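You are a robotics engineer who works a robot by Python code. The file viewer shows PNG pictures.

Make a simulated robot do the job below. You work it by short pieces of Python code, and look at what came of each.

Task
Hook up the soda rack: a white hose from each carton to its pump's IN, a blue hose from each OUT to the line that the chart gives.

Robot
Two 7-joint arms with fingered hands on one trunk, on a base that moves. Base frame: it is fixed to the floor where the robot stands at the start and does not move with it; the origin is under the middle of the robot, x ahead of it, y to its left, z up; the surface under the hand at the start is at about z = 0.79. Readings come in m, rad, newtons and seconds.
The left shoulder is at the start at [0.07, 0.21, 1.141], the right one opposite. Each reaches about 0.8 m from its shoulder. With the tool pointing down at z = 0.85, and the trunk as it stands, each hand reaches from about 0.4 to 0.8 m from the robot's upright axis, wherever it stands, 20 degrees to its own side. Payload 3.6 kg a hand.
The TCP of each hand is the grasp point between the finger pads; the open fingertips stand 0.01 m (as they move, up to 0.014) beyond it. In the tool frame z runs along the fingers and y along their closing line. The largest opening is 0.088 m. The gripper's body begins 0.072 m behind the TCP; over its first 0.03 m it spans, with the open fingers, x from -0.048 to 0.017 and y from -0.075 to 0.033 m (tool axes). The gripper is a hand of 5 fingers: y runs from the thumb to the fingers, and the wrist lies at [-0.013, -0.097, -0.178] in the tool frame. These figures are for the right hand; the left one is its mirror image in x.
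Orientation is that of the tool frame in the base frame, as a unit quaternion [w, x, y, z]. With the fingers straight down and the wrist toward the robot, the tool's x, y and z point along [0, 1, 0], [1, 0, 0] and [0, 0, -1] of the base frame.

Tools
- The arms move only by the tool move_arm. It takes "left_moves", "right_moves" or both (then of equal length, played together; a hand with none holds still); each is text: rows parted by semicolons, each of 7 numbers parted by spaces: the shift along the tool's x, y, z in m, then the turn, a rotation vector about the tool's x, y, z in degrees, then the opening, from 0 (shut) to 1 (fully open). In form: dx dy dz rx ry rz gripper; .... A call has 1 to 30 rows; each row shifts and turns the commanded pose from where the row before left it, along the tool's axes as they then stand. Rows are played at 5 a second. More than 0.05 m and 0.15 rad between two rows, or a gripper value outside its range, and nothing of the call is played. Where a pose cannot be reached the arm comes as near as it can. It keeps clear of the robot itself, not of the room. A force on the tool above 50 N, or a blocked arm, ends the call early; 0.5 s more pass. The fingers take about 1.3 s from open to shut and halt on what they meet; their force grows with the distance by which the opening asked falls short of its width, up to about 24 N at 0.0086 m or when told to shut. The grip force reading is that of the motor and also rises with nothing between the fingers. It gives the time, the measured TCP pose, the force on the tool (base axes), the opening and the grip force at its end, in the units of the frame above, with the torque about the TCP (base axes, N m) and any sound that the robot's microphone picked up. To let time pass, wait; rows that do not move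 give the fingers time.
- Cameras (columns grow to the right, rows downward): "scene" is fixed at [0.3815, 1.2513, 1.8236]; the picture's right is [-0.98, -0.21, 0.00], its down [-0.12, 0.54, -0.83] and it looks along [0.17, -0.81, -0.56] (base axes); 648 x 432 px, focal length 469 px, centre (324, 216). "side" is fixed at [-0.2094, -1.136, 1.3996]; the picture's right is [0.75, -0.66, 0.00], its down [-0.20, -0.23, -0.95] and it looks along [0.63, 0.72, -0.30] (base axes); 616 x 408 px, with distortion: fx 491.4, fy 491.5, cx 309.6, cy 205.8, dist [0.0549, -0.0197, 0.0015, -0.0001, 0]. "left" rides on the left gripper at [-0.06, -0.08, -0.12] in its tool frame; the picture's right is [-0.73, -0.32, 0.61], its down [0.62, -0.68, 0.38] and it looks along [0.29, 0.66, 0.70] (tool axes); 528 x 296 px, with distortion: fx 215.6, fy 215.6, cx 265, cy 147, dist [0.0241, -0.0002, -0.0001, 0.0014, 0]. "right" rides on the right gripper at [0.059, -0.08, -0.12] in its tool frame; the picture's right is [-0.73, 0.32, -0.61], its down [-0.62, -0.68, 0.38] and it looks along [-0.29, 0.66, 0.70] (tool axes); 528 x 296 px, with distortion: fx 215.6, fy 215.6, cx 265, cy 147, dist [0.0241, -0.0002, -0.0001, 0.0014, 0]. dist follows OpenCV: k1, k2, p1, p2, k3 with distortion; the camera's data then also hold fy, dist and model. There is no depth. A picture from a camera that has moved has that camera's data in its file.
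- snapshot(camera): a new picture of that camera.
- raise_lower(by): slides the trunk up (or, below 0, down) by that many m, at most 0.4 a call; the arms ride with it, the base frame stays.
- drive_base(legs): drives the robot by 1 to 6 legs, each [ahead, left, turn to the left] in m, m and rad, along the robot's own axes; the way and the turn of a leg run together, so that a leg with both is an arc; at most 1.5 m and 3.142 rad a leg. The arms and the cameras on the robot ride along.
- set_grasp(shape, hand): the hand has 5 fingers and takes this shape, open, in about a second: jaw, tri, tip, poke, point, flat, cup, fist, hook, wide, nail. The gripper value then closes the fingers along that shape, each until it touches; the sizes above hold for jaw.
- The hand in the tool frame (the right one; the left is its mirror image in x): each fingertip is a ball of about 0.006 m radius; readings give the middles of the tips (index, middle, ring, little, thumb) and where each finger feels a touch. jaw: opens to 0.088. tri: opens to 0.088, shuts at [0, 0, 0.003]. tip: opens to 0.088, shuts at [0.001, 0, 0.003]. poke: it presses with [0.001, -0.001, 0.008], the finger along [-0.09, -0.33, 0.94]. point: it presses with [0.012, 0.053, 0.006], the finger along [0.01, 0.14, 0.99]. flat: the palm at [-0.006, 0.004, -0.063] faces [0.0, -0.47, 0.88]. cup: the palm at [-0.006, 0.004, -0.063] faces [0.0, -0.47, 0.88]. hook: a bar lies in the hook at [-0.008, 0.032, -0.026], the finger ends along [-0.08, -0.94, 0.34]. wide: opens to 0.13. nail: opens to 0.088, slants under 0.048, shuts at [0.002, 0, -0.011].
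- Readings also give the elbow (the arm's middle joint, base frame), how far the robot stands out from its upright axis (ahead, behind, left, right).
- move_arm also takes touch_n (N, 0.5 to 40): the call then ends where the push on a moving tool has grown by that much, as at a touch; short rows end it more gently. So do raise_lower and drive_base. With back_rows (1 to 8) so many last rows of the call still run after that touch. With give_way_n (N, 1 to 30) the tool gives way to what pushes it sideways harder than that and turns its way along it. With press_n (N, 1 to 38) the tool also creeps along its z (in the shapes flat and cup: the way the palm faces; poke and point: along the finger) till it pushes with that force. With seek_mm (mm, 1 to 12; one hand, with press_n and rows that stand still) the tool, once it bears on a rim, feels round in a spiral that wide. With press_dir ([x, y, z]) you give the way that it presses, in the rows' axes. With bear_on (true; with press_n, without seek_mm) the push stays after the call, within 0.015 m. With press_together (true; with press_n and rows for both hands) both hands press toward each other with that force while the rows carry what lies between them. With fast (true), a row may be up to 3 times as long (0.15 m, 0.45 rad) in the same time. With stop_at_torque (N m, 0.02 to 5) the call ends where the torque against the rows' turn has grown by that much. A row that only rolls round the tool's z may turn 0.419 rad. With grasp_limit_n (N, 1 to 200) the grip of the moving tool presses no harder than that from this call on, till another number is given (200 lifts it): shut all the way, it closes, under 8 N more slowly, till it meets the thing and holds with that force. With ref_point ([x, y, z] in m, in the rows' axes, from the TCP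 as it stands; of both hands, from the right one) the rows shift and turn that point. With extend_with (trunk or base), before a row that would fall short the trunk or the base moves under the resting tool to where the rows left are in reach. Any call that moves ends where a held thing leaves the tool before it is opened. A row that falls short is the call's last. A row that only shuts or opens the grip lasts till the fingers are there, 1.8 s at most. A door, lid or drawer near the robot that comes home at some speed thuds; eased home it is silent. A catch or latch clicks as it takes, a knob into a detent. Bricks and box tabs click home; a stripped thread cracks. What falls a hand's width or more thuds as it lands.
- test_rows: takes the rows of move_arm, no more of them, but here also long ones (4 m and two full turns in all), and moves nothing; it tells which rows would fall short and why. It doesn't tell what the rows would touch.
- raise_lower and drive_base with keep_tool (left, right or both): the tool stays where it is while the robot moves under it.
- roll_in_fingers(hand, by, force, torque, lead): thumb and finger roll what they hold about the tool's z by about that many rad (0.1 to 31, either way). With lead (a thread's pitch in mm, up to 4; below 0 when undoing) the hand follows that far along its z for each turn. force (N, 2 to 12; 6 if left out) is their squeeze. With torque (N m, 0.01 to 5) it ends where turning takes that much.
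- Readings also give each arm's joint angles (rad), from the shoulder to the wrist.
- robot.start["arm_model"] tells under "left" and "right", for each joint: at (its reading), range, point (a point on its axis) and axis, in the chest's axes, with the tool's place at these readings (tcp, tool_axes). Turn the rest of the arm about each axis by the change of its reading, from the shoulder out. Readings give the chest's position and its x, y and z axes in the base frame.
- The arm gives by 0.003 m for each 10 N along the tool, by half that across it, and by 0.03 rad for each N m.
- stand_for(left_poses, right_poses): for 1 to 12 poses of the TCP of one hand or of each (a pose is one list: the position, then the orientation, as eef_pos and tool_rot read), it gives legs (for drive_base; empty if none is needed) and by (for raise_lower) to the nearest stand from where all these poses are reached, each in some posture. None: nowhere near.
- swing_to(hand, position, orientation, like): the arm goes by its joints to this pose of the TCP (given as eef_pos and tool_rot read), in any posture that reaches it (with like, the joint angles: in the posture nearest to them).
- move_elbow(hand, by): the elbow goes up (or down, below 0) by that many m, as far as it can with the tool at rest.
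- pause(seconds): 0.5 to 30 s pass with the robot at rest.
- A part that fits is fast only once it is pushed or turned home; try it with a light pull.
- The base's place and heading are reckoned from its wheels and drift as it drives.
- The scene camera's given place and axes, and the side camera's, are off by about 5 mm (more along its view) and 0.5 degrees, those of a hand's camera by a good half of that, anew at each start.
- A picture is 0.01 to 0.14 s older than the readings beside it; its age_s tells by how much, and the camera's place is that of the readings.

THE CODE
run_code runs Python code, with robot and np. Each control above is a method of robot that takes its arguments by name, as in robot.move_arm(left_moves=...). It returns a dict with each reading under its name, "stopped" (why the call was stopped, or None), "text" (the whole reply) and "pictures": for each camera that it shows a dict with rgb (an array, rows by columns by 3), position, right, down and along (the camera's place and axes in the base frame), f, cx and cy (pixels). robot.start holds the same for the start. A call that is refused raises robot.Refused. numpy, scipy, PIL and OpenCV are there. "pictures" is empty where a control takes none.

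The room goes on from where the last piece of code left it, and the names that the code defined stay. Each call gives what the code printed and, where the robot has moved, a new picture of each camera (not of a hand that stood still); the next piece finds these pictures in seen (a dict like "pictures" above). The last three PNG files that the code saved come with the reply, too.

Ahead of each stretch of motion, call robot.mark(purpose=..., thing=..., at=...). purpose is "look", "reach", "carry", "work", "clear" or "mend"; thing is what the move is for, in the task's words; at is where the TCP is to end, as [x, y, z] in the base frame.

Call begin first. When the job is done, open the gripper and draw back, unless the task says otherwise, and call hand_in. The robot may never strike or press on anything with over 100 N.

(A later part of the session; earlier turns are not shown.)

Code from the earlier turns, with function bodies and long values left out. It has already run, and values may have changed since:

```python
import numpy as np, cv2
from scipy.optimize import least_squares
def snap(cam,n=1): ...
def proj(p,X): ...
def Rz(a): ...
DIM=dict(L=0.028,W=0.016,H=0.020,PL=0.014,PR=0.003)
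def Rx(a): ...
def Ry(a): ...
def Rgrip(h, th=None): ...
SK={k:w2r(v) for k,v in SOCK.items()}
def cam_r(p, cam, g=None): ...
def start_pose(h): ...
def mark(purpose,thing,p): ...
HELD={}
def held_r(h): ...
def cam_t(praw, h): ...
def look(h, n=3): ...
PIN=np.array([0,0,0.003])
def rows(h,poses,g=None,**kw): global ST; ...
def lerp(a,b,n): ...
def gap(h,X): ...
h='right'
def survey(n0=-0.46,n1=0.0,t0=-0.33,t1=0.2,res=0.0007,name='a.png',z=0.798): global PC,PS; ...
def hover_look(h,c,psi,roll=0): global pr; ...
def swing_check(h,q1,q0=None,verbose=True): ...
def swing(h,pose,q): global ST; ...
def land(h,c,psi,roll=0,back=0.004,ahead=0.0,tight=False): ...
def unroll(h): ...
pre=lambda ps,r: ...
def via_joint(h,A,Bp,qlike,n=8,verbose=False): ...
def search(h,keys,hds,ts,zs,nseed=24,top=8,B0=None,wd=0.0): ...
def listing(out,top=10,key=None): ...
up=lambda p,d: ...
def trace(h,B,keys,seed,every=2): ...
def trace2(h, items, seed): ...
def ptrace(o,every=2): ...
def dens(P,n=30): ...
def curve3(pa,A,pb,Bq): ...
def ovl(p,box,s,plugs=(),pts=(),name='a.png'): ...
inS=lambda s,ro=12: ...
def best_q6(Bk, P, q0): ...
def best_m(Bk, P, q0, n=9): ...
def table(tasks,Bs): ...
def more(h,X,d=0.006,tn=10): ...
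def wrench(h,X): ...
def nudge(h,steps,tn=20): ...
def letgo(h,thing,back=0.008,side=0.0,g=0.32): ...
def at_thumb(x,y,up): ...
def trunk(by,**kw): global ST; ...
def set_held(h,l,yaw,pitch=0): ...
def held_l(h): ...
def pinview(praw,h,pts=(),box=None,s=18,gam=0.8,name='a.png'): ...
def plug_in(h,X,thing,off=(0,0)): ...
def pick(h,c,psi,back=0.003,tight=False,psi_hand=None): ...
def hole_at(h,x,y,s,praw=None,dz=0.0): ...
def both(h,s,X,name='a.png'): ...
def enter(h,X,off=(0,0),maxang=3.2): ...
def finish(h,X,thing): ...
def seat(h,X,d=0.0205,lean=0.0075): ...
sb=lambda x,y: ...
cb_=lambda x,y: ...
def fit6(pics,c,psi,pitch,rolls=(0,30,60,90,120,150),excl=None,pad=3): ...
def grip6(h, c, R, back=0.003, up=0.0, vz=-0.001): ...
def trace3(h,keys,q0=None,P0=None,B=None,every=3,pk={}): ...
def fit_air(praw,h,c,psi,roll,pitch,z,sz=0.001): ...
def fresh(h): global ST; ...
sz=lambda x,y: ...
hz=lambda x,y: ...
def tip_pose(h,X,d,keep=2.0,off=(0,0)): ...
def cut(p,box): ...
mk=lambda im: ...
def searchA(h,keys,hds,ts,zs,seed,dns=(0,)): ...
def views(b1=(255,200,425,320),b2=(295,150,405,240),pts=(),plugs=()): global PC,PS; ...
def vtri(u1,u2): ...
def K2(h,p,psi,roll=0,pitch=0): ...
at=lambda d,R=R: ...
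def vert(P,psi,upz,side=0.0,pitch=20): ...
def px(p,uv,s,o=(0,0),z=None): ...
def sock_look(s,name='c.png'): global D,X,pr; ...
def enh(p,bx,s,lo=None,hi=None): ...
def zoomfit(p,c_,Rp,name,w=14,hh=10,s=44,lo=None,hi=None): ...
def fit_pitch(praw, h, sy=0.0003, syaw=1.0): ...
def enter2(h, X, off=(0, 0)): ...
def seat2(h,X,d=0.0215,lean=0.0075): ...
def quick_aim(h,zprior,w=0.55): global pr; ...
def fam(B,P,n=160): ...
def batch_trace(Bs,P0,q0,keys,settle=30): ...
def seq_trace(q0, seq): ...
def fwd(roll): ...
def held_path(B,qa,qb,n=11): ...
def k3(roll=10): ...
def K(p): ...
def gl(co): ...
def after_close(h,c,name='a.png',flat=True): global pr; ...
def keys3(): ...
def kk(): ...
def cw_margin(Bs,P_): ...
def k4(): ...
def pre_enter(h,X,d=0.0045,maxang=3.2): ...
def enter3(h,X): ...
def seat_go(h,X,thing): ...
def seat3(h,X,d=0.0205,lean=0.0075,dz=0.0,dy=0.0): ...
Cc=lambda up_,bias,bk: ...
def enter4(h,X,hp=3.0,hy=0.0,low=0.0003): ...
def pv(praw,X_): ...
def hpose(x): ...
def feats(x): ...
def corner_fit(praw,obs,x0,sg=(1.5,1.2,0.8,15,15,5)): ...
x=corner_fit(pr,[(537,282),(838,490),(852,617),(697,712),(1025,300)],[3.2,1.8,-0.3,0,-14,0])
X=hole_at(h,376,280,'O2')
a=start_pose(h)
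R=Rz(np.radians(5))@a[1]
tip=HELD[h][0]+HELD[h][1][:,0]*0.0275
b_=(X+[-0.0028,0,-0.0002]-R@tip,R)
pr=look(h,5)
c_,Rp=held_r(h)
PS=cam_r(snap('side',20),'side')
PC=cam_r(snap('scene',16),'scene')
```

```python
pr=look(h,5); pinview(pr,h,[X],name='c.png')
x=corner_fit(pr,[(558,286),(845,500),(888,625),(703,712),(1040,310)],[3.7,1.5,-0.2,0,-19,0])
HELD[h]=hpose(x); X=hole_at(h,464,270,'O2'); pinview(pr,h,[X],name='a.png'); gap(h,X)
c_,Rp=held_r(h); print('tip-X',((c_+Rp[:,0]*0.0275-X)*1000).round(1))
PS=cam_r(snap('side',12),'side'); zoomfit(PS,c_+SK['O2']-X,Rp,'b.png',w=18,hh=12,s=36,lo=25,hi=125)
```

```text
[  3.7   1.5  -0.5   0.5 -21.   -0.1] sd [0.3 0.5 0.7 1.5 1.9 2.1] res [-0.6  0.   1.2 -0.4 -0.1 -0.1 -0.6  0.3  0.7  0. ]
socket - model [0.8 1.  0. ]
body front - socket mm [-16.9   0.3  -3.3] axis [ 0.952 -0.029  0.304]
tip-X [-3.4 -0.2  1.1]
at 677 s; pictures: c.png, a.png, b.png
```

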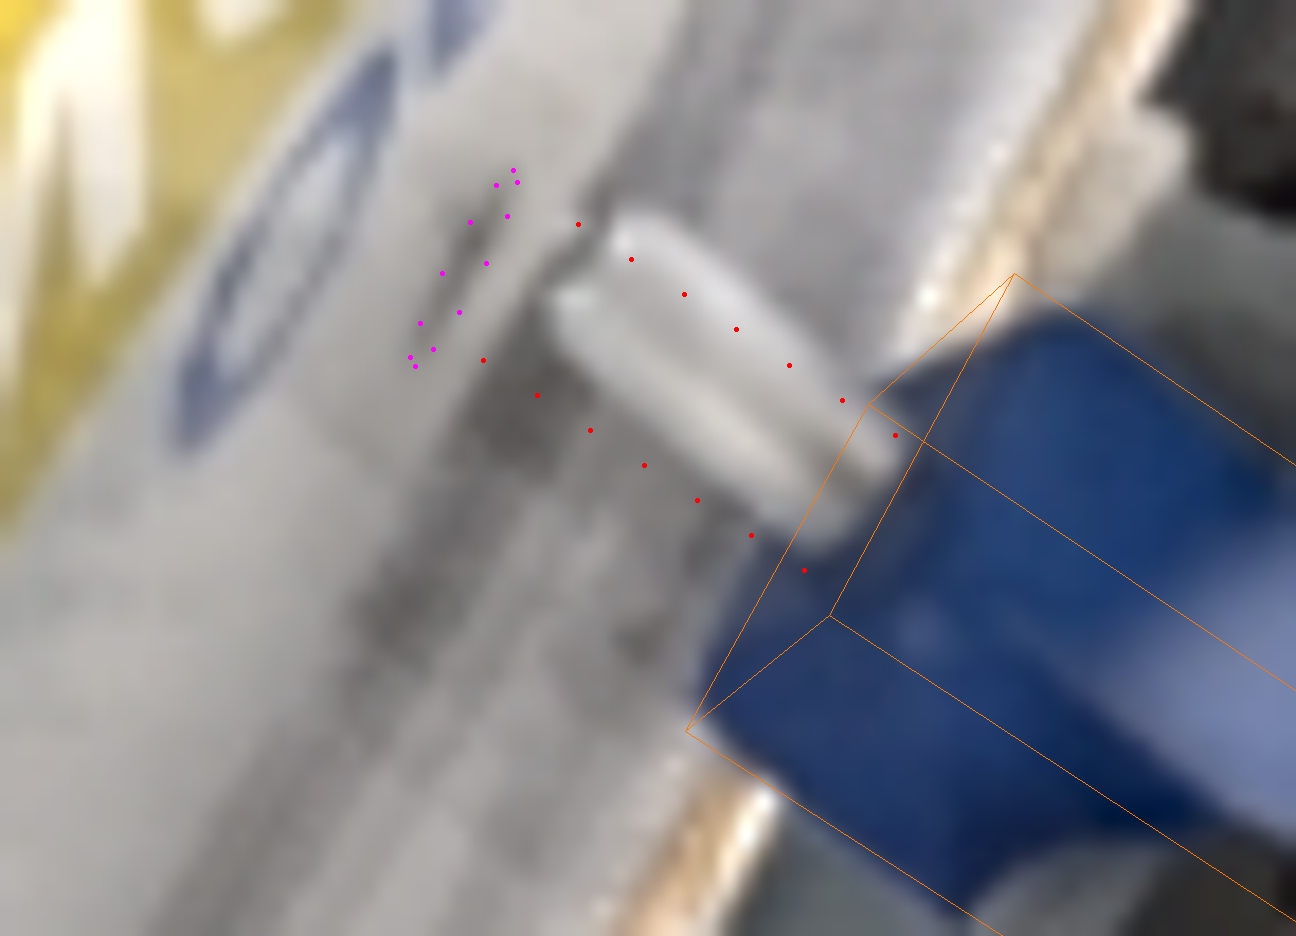

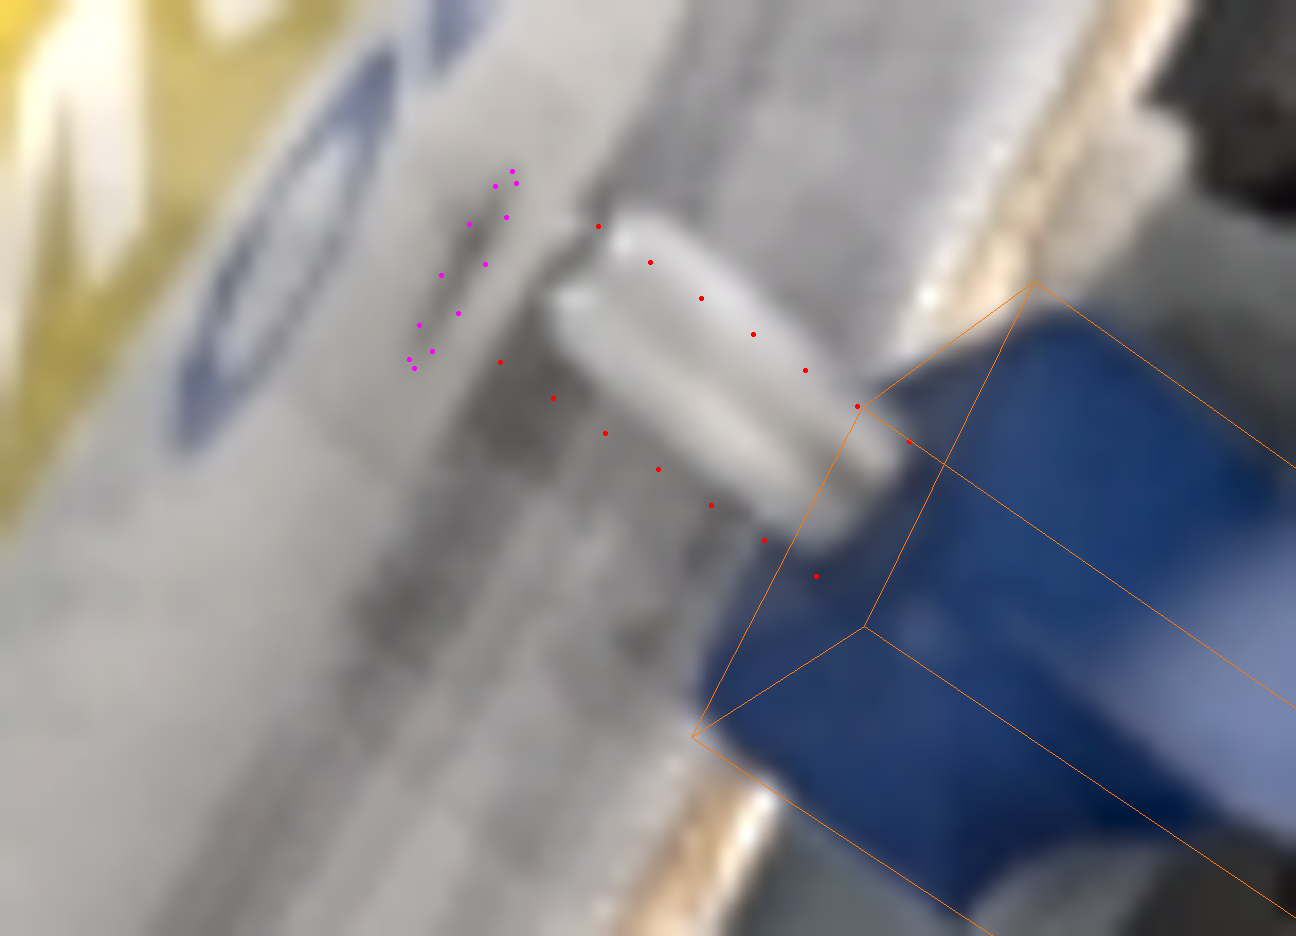

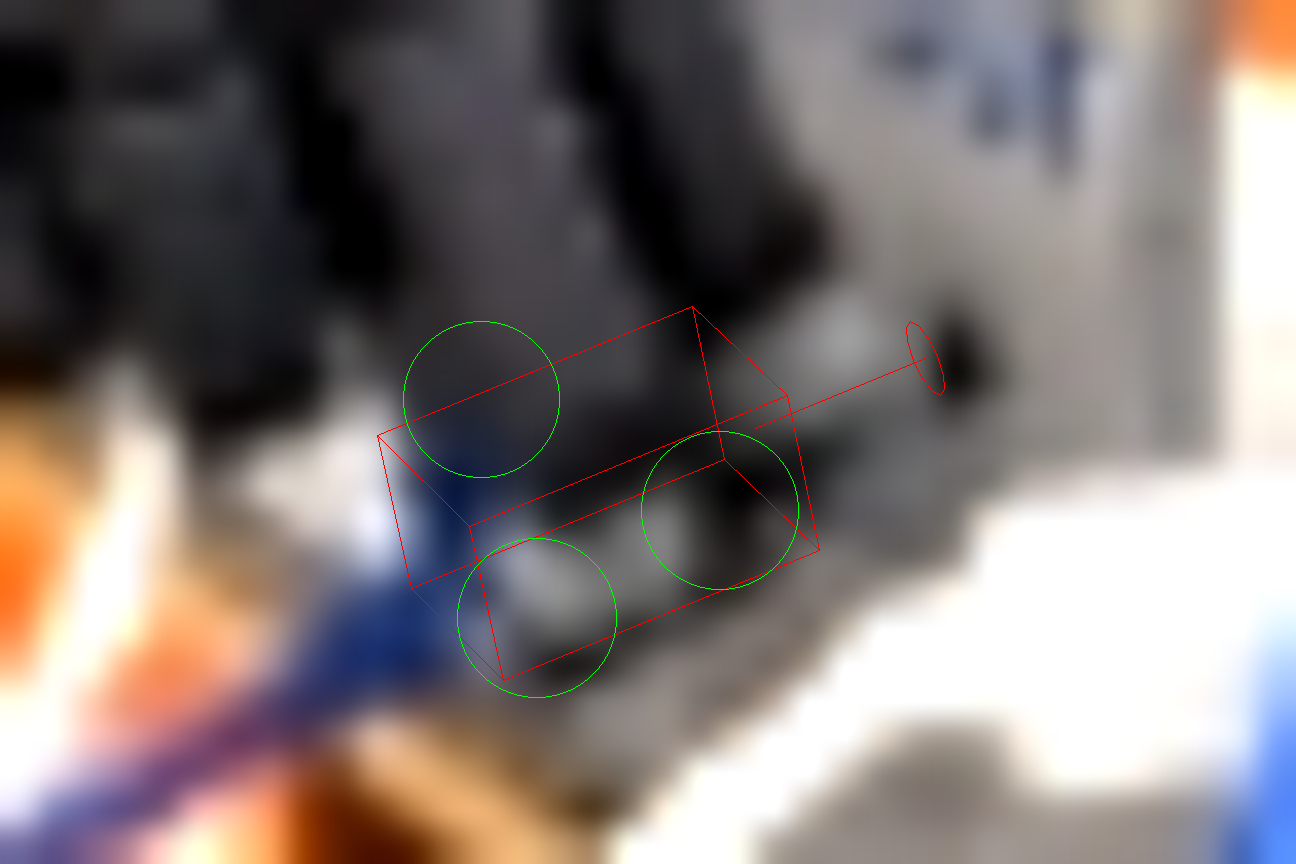

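```python
x=corner_fit(pr,[(590,268),(858,503),(917,635),(703,708),(1065,320)],[3.5,1.5,0.0,0,-26,0])
HELD[h]=hpose(x); pinview(pr,h,[X],name='a.png'); c_,Rp=held_r(h); print('tip-X',((c_+Rp[:,0]*0.0275-X)*1000).round(1),Rp[:,0])
zoomfit(PS,c_+SK['O2']-X,Rp,'b.png',w=18,hh=12,s=36,lo=25,hi=125)
xl=x.copy()
```

```text
[  3.6   2.2  -0.4  -0.3 -26.4   0.8] sd [0.3 0.6 0.7 1.6 1.9 2.1] res [-0.7  0.3  1.4 -0.6  0.  -0.2 -0.8  0.   1.1  0.1]
tip-X [-4.4 -0.2  3.5] [ 0.9197 -0.0531  0.3889]
at 677 s; pictures: a.png, b.png
```

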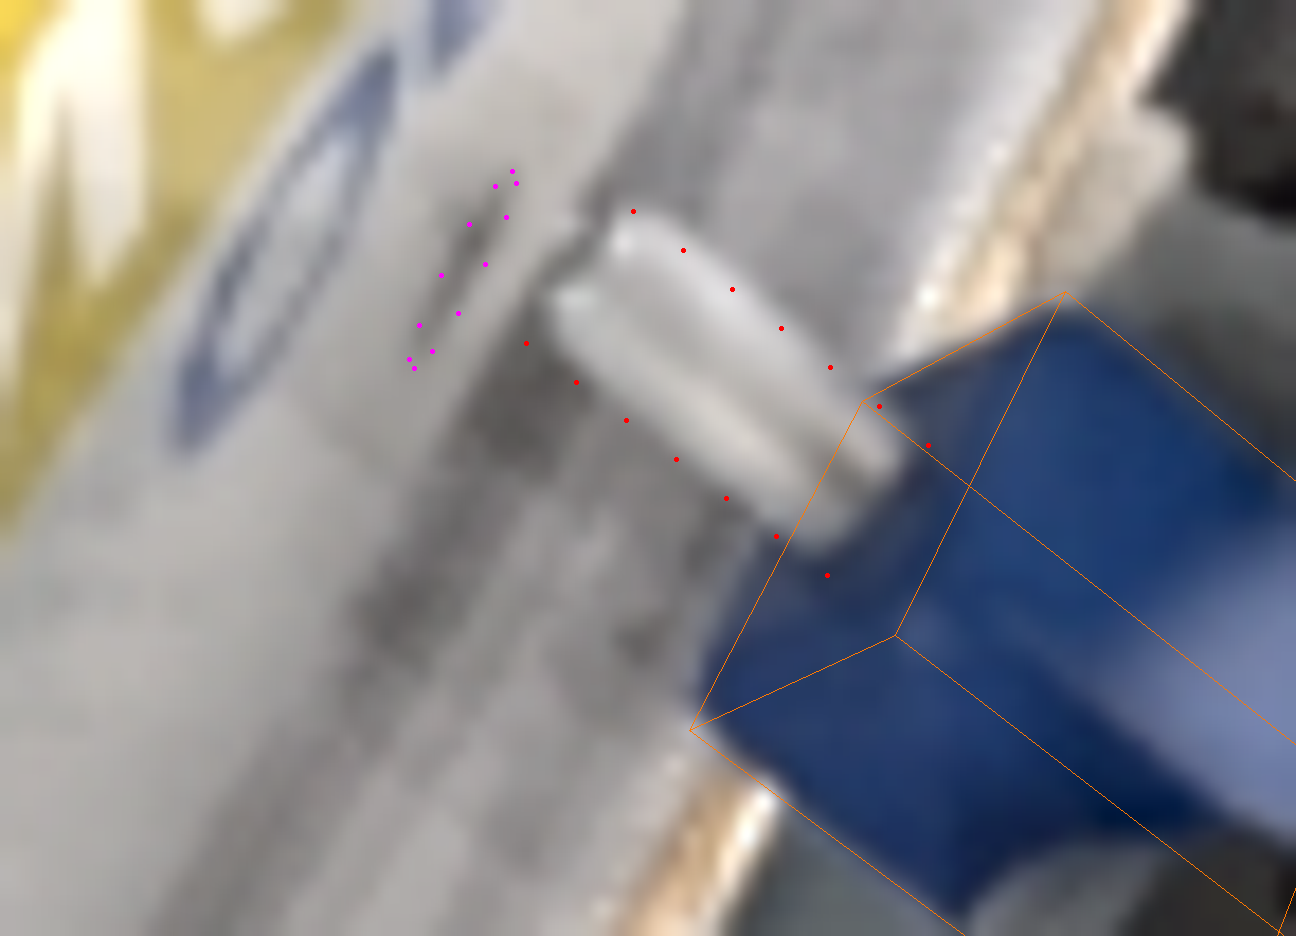

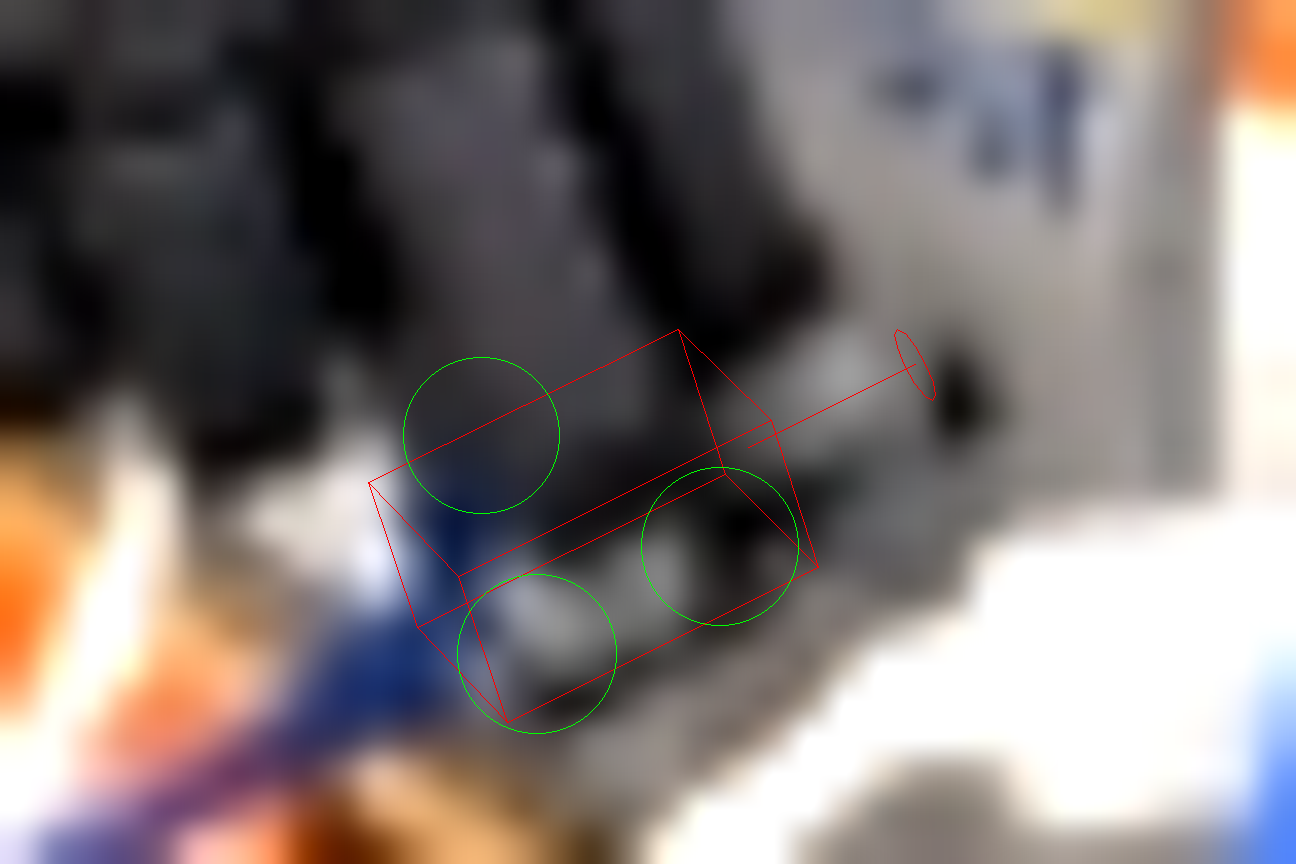

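```python
HELD[h]=hpose(np.array([3.5,2.4,-0.3,-0.5,-30.5,0.8]))
a=start_pose(h); R=a[1]; tip=HELD[h][0]+HELD[h][1][:,0]*0.0275
at=lambda d,dz=0,dy=0:(X+[-d,dy,dz]-R@tip,R)
ps=[at(0.0045,0.002),at(0.003,-0.0008),at(0.001,-0.0009),at(-0.0012,-0.0004),at(-0.0025,0.001),at(-0.0025,0.0035),at(-0.0025,0.006),at(-0.0025,0.0085),at(-0.0025,0.011),at(-0.003,0.0125)]
print([ (p_[0]*1000).round(1).tolist() for p_ in ps[::3]])
mark('mend','blue hose into the OUT of the LEMON pump',ps[-1][0])
rows(h,ps,touch_n=7); wrench(h,X)
pq=snap(h,2); pinview(pq,h,[X],name='a.png')
c_,Rp=held_r(h); PS=cam_r(snap('side',4),'side'); zoomfit(PS,c_+SK['O2']-X,Rp,'b.png',w=18,hh=14,s=34,lo=15,hi=135)
```

```text
[[-19.8, 86.8, 975.9], [-14.1, 86.8, 973.5], [-12.8, 86.8, 979.9], [-12.3, 86.8, 986.4]]
right p [-0.0156  0.0853  0.984 ] F [-2.9 -0.2 -3.6] w 0.0104 gf 20.2 q [-0.21  1.91 -0.93  1.36 -1.66  0.69 -0.47] t 679.5
   tips [[4.6, 10.9, 3.0], [-1.2, -12.3, 2.1]] touch [[5.4, 7.3, 3.2], [-6.5, 7.4, 2.7], [-0.7, -9.5, 1.6]]
   F [-2.9 -0.2 -3.6] M about pin [ 0.002 -0.016 -0.001] False
at 680 s; pictures: scene, right, side, a.png, b.png
```

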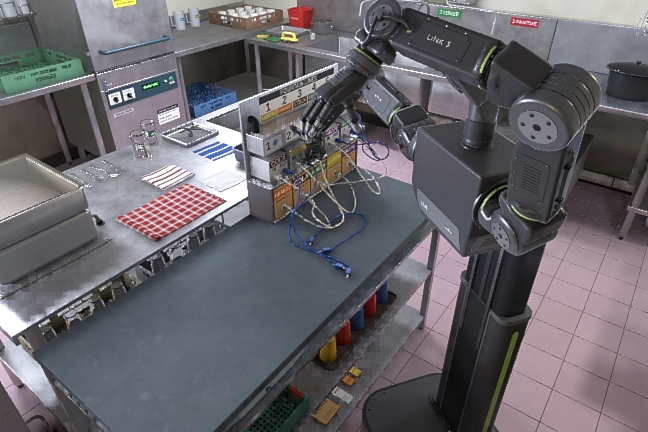

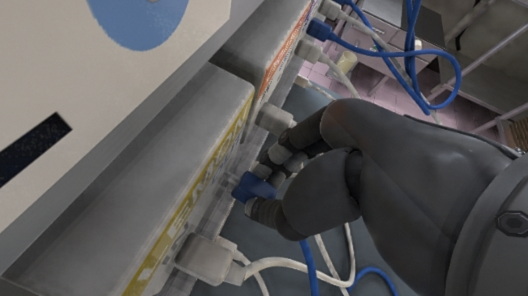

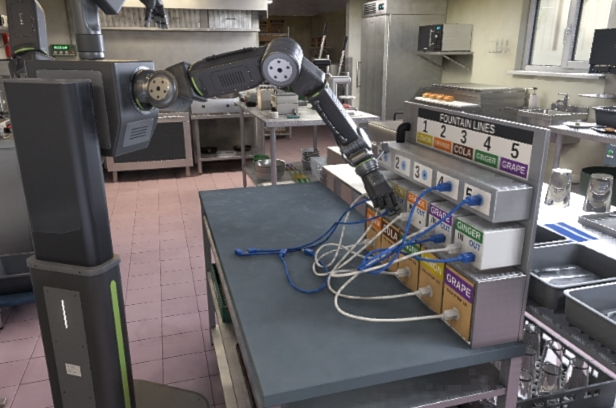

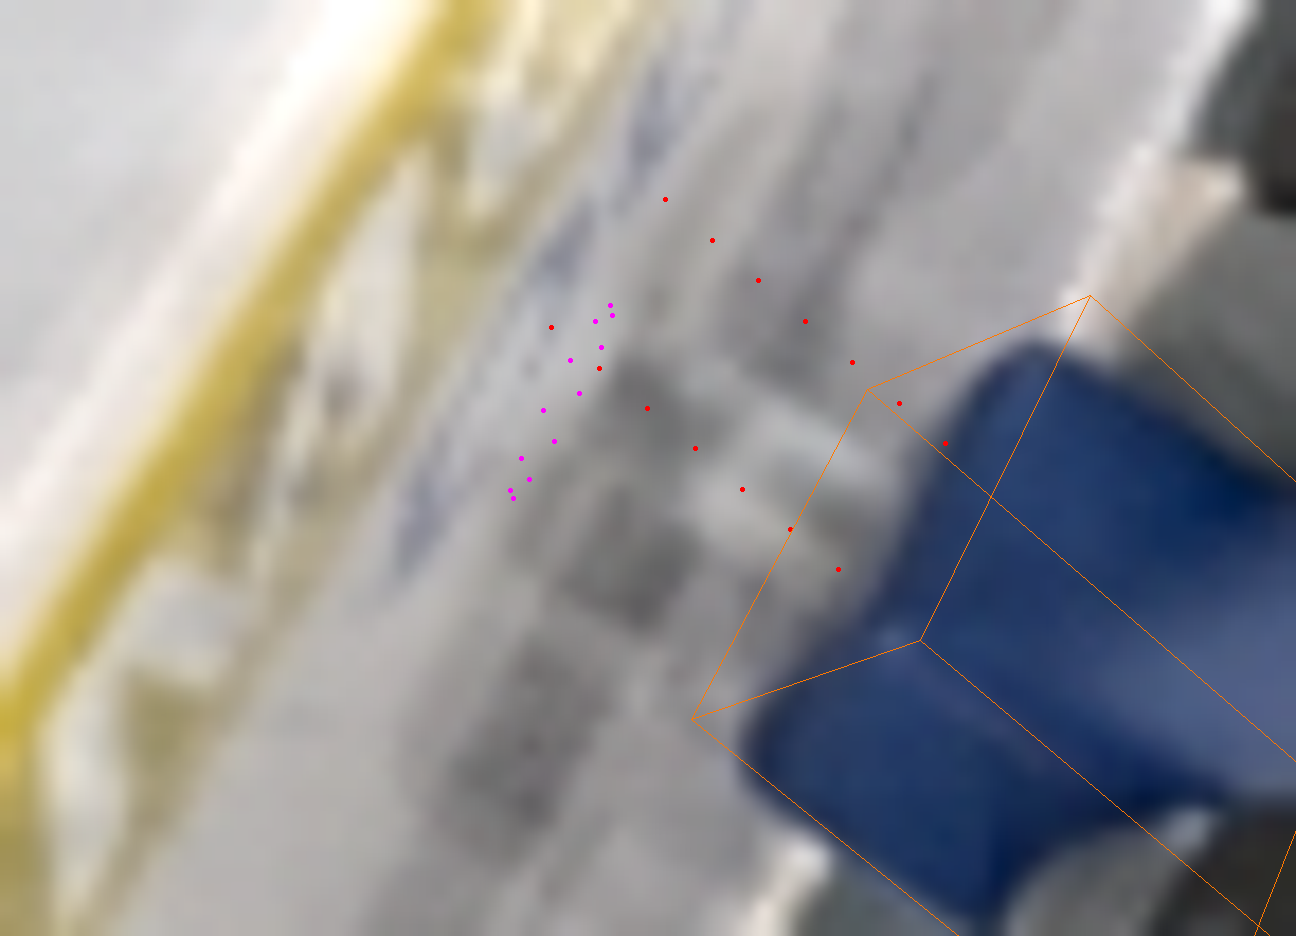

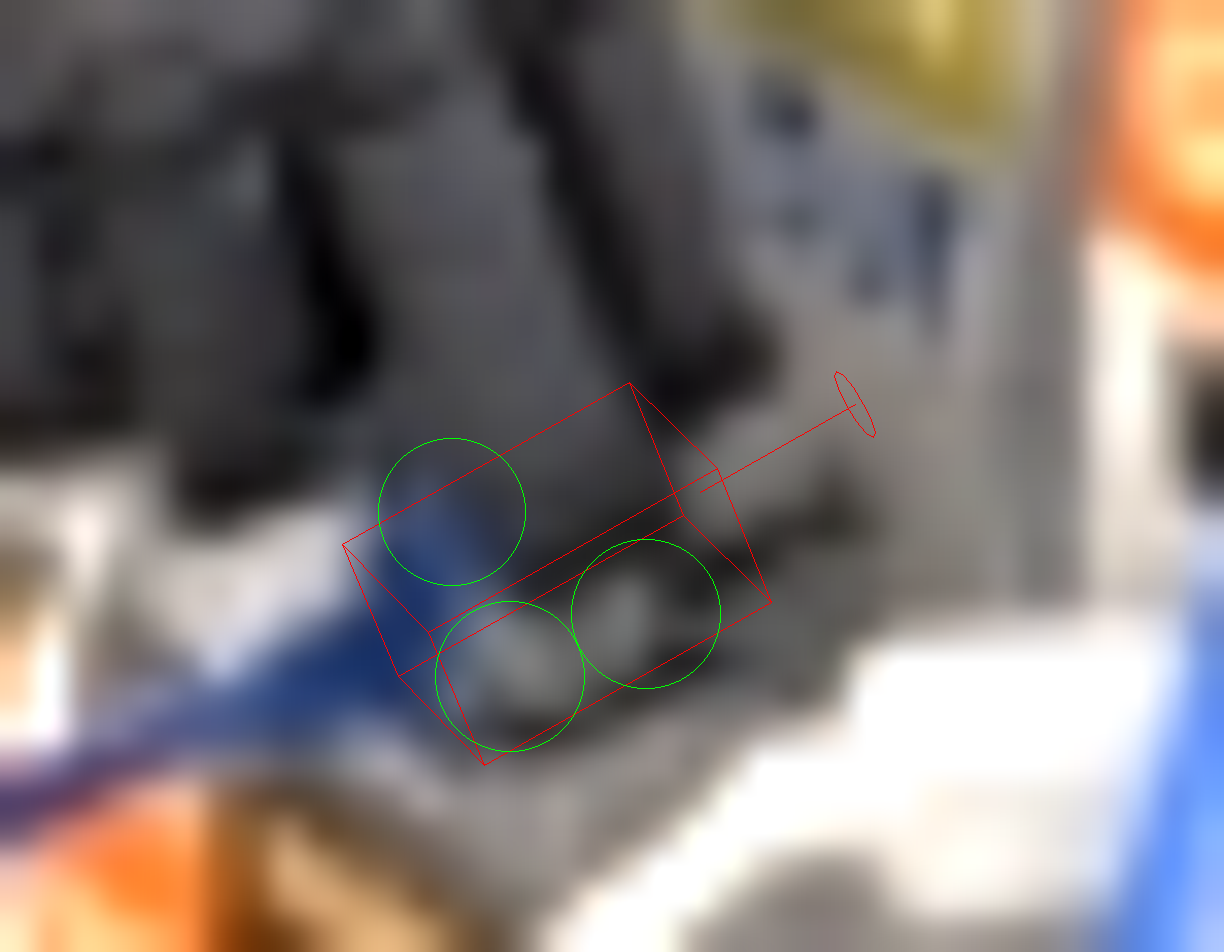

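```python
set_held(h,[2,1.5,-0.7],0,-10)
pr=snap(h,3); pinview(pr,h,[X]); print(X, SK['O2'], held_r(h)); gap(h,X)
```

```text
[0.0137 0.0879 0.9835] [0.0129 0.0868 0.9835] (array([-0.0126,  0.0873,  0.9806]), array([[ 0.9937, -0.0061, -0.1119],
       [-0.0091,  0.9908, -0.1354],
       [ 0.1117,  0.1356,  0.9844]]))
body front - socket mm [-13.1  -0.7  -1.4] axis [ 0.994 -0.009  0.112]
at 680 s; pictures: a.png
```

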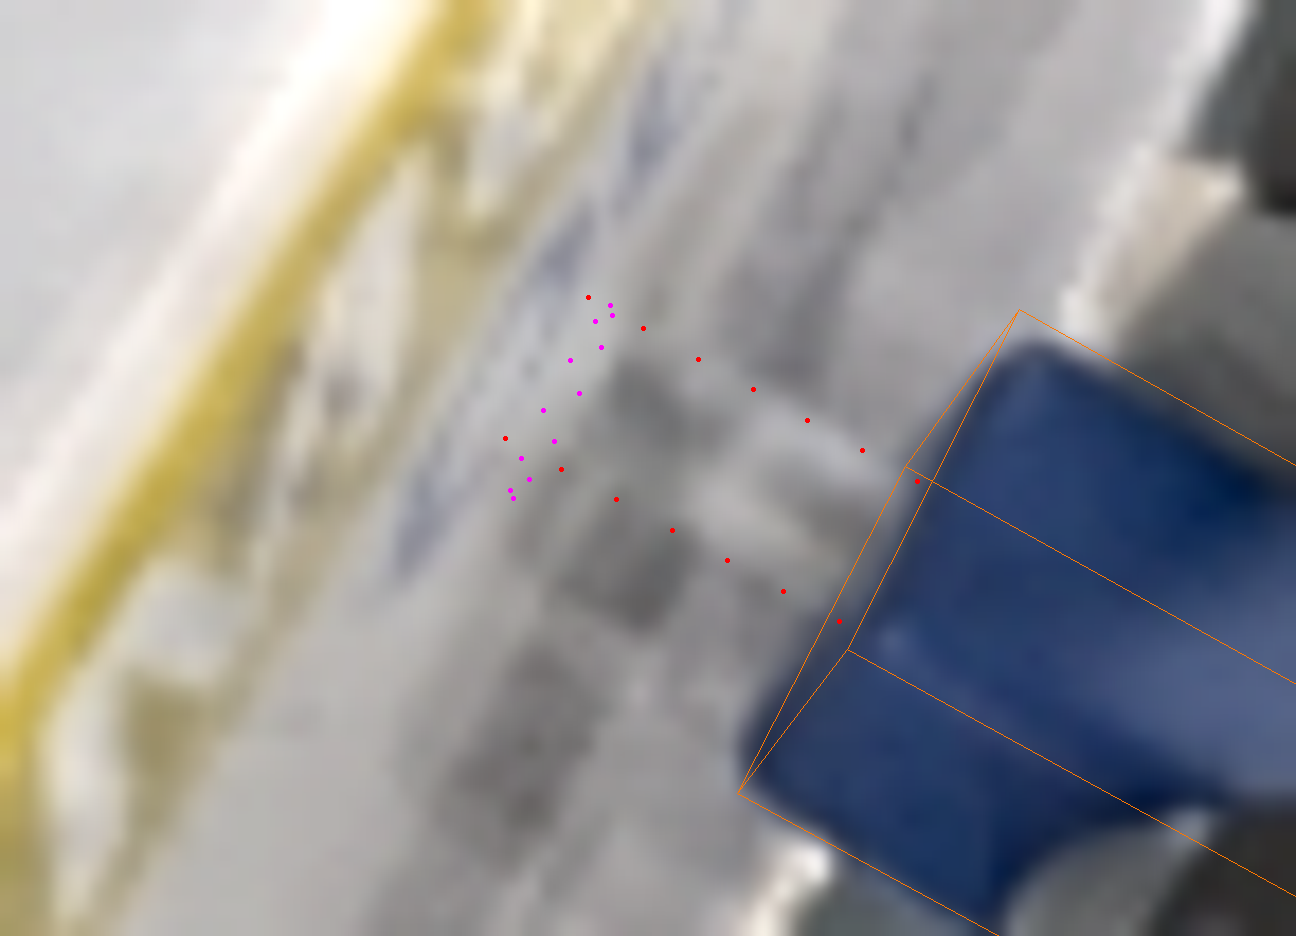

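```python
mark('work','blue hose plug into LEMON pump OUT',start_pose(h)[0]+[0.015,0.003,0])
ok=seat3(h,X,d=0.020,lean=0.006,dz=0.001); print(ok)
if ok: finish(h,X,'blue hose plug in LEMON pump OUT')
pr=snap(h,2); pinview(pr,h,[X])
```

```text
right p [0.0008 0.087  0.9888] F [-16.8  -6.3   1.1] w 0.0095 gf 23.7 q [-0.21  1.85 -0.84  1.26 -1.65  0.77 -0.56] t 681.8
   tips [[7.8, 10.1, 3.0], [-4.6, -11.0, 0.7]] touch [[8.5, 8.9, 3.7], [-0.8, 8.3, 6.2], [-4.1, -6.2, 1.1]]
  EXTRA: ['heard: snap']
body front - socket mm [3.3 0.9 3.4] axis [ 0.994 -0.018  0.11 ]
   F [-16.8  -6.3   1.1] M about pin [ 0.029  0.028 -0.155] True
True
right p [-0.0005  0.0882  0.9868] F [-0.   0.1 -0.8] w 0.0284 gf 0.0 q [-0.21  1.88 -0.88  1.3  -1.65  0.72 -0.53] t 683.5
at 683 s; pictures: scene, right, side, a.png
```

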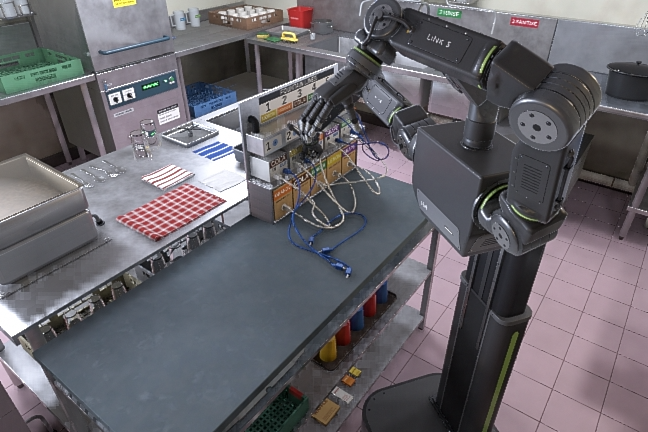

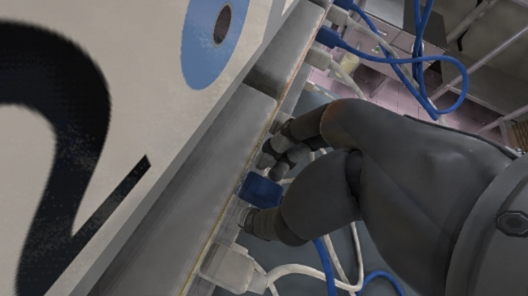

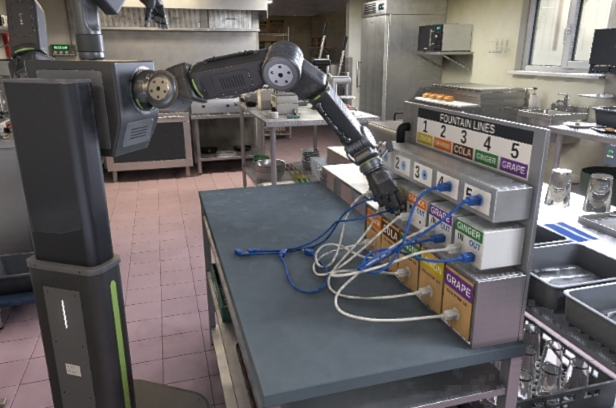

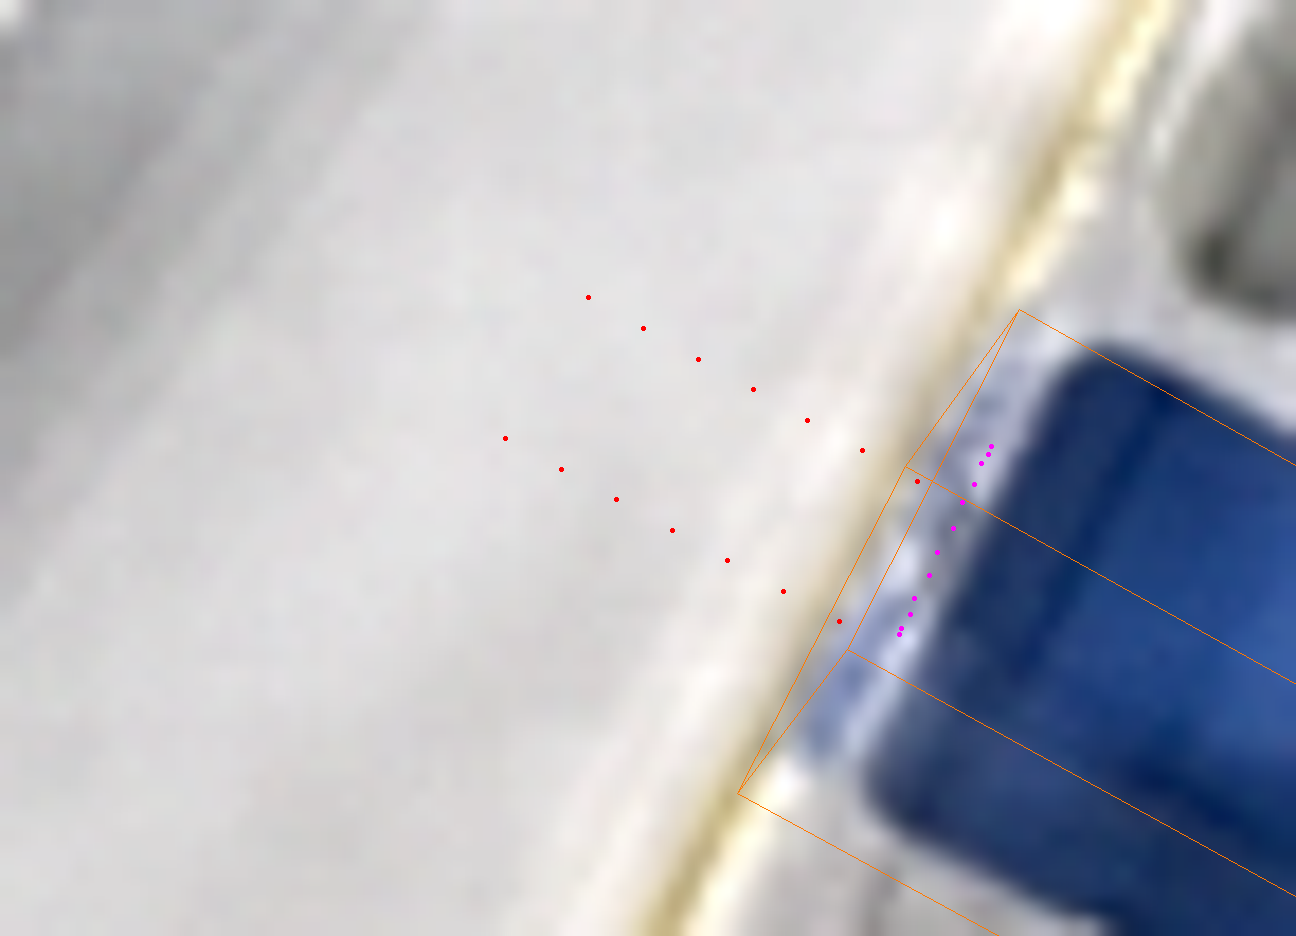

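```python
survey(n0=-0.48,n1=0.0,t0=-0.05,t1=0.5,res=0.0006,name='c.png')
views(b1=(225,190,405,310),b2=(270,170,390,295))
```

```text
scales (225, 190) 8 (270, 170) 11
at 683 s; pictures: c.png, a.png, b.png
```

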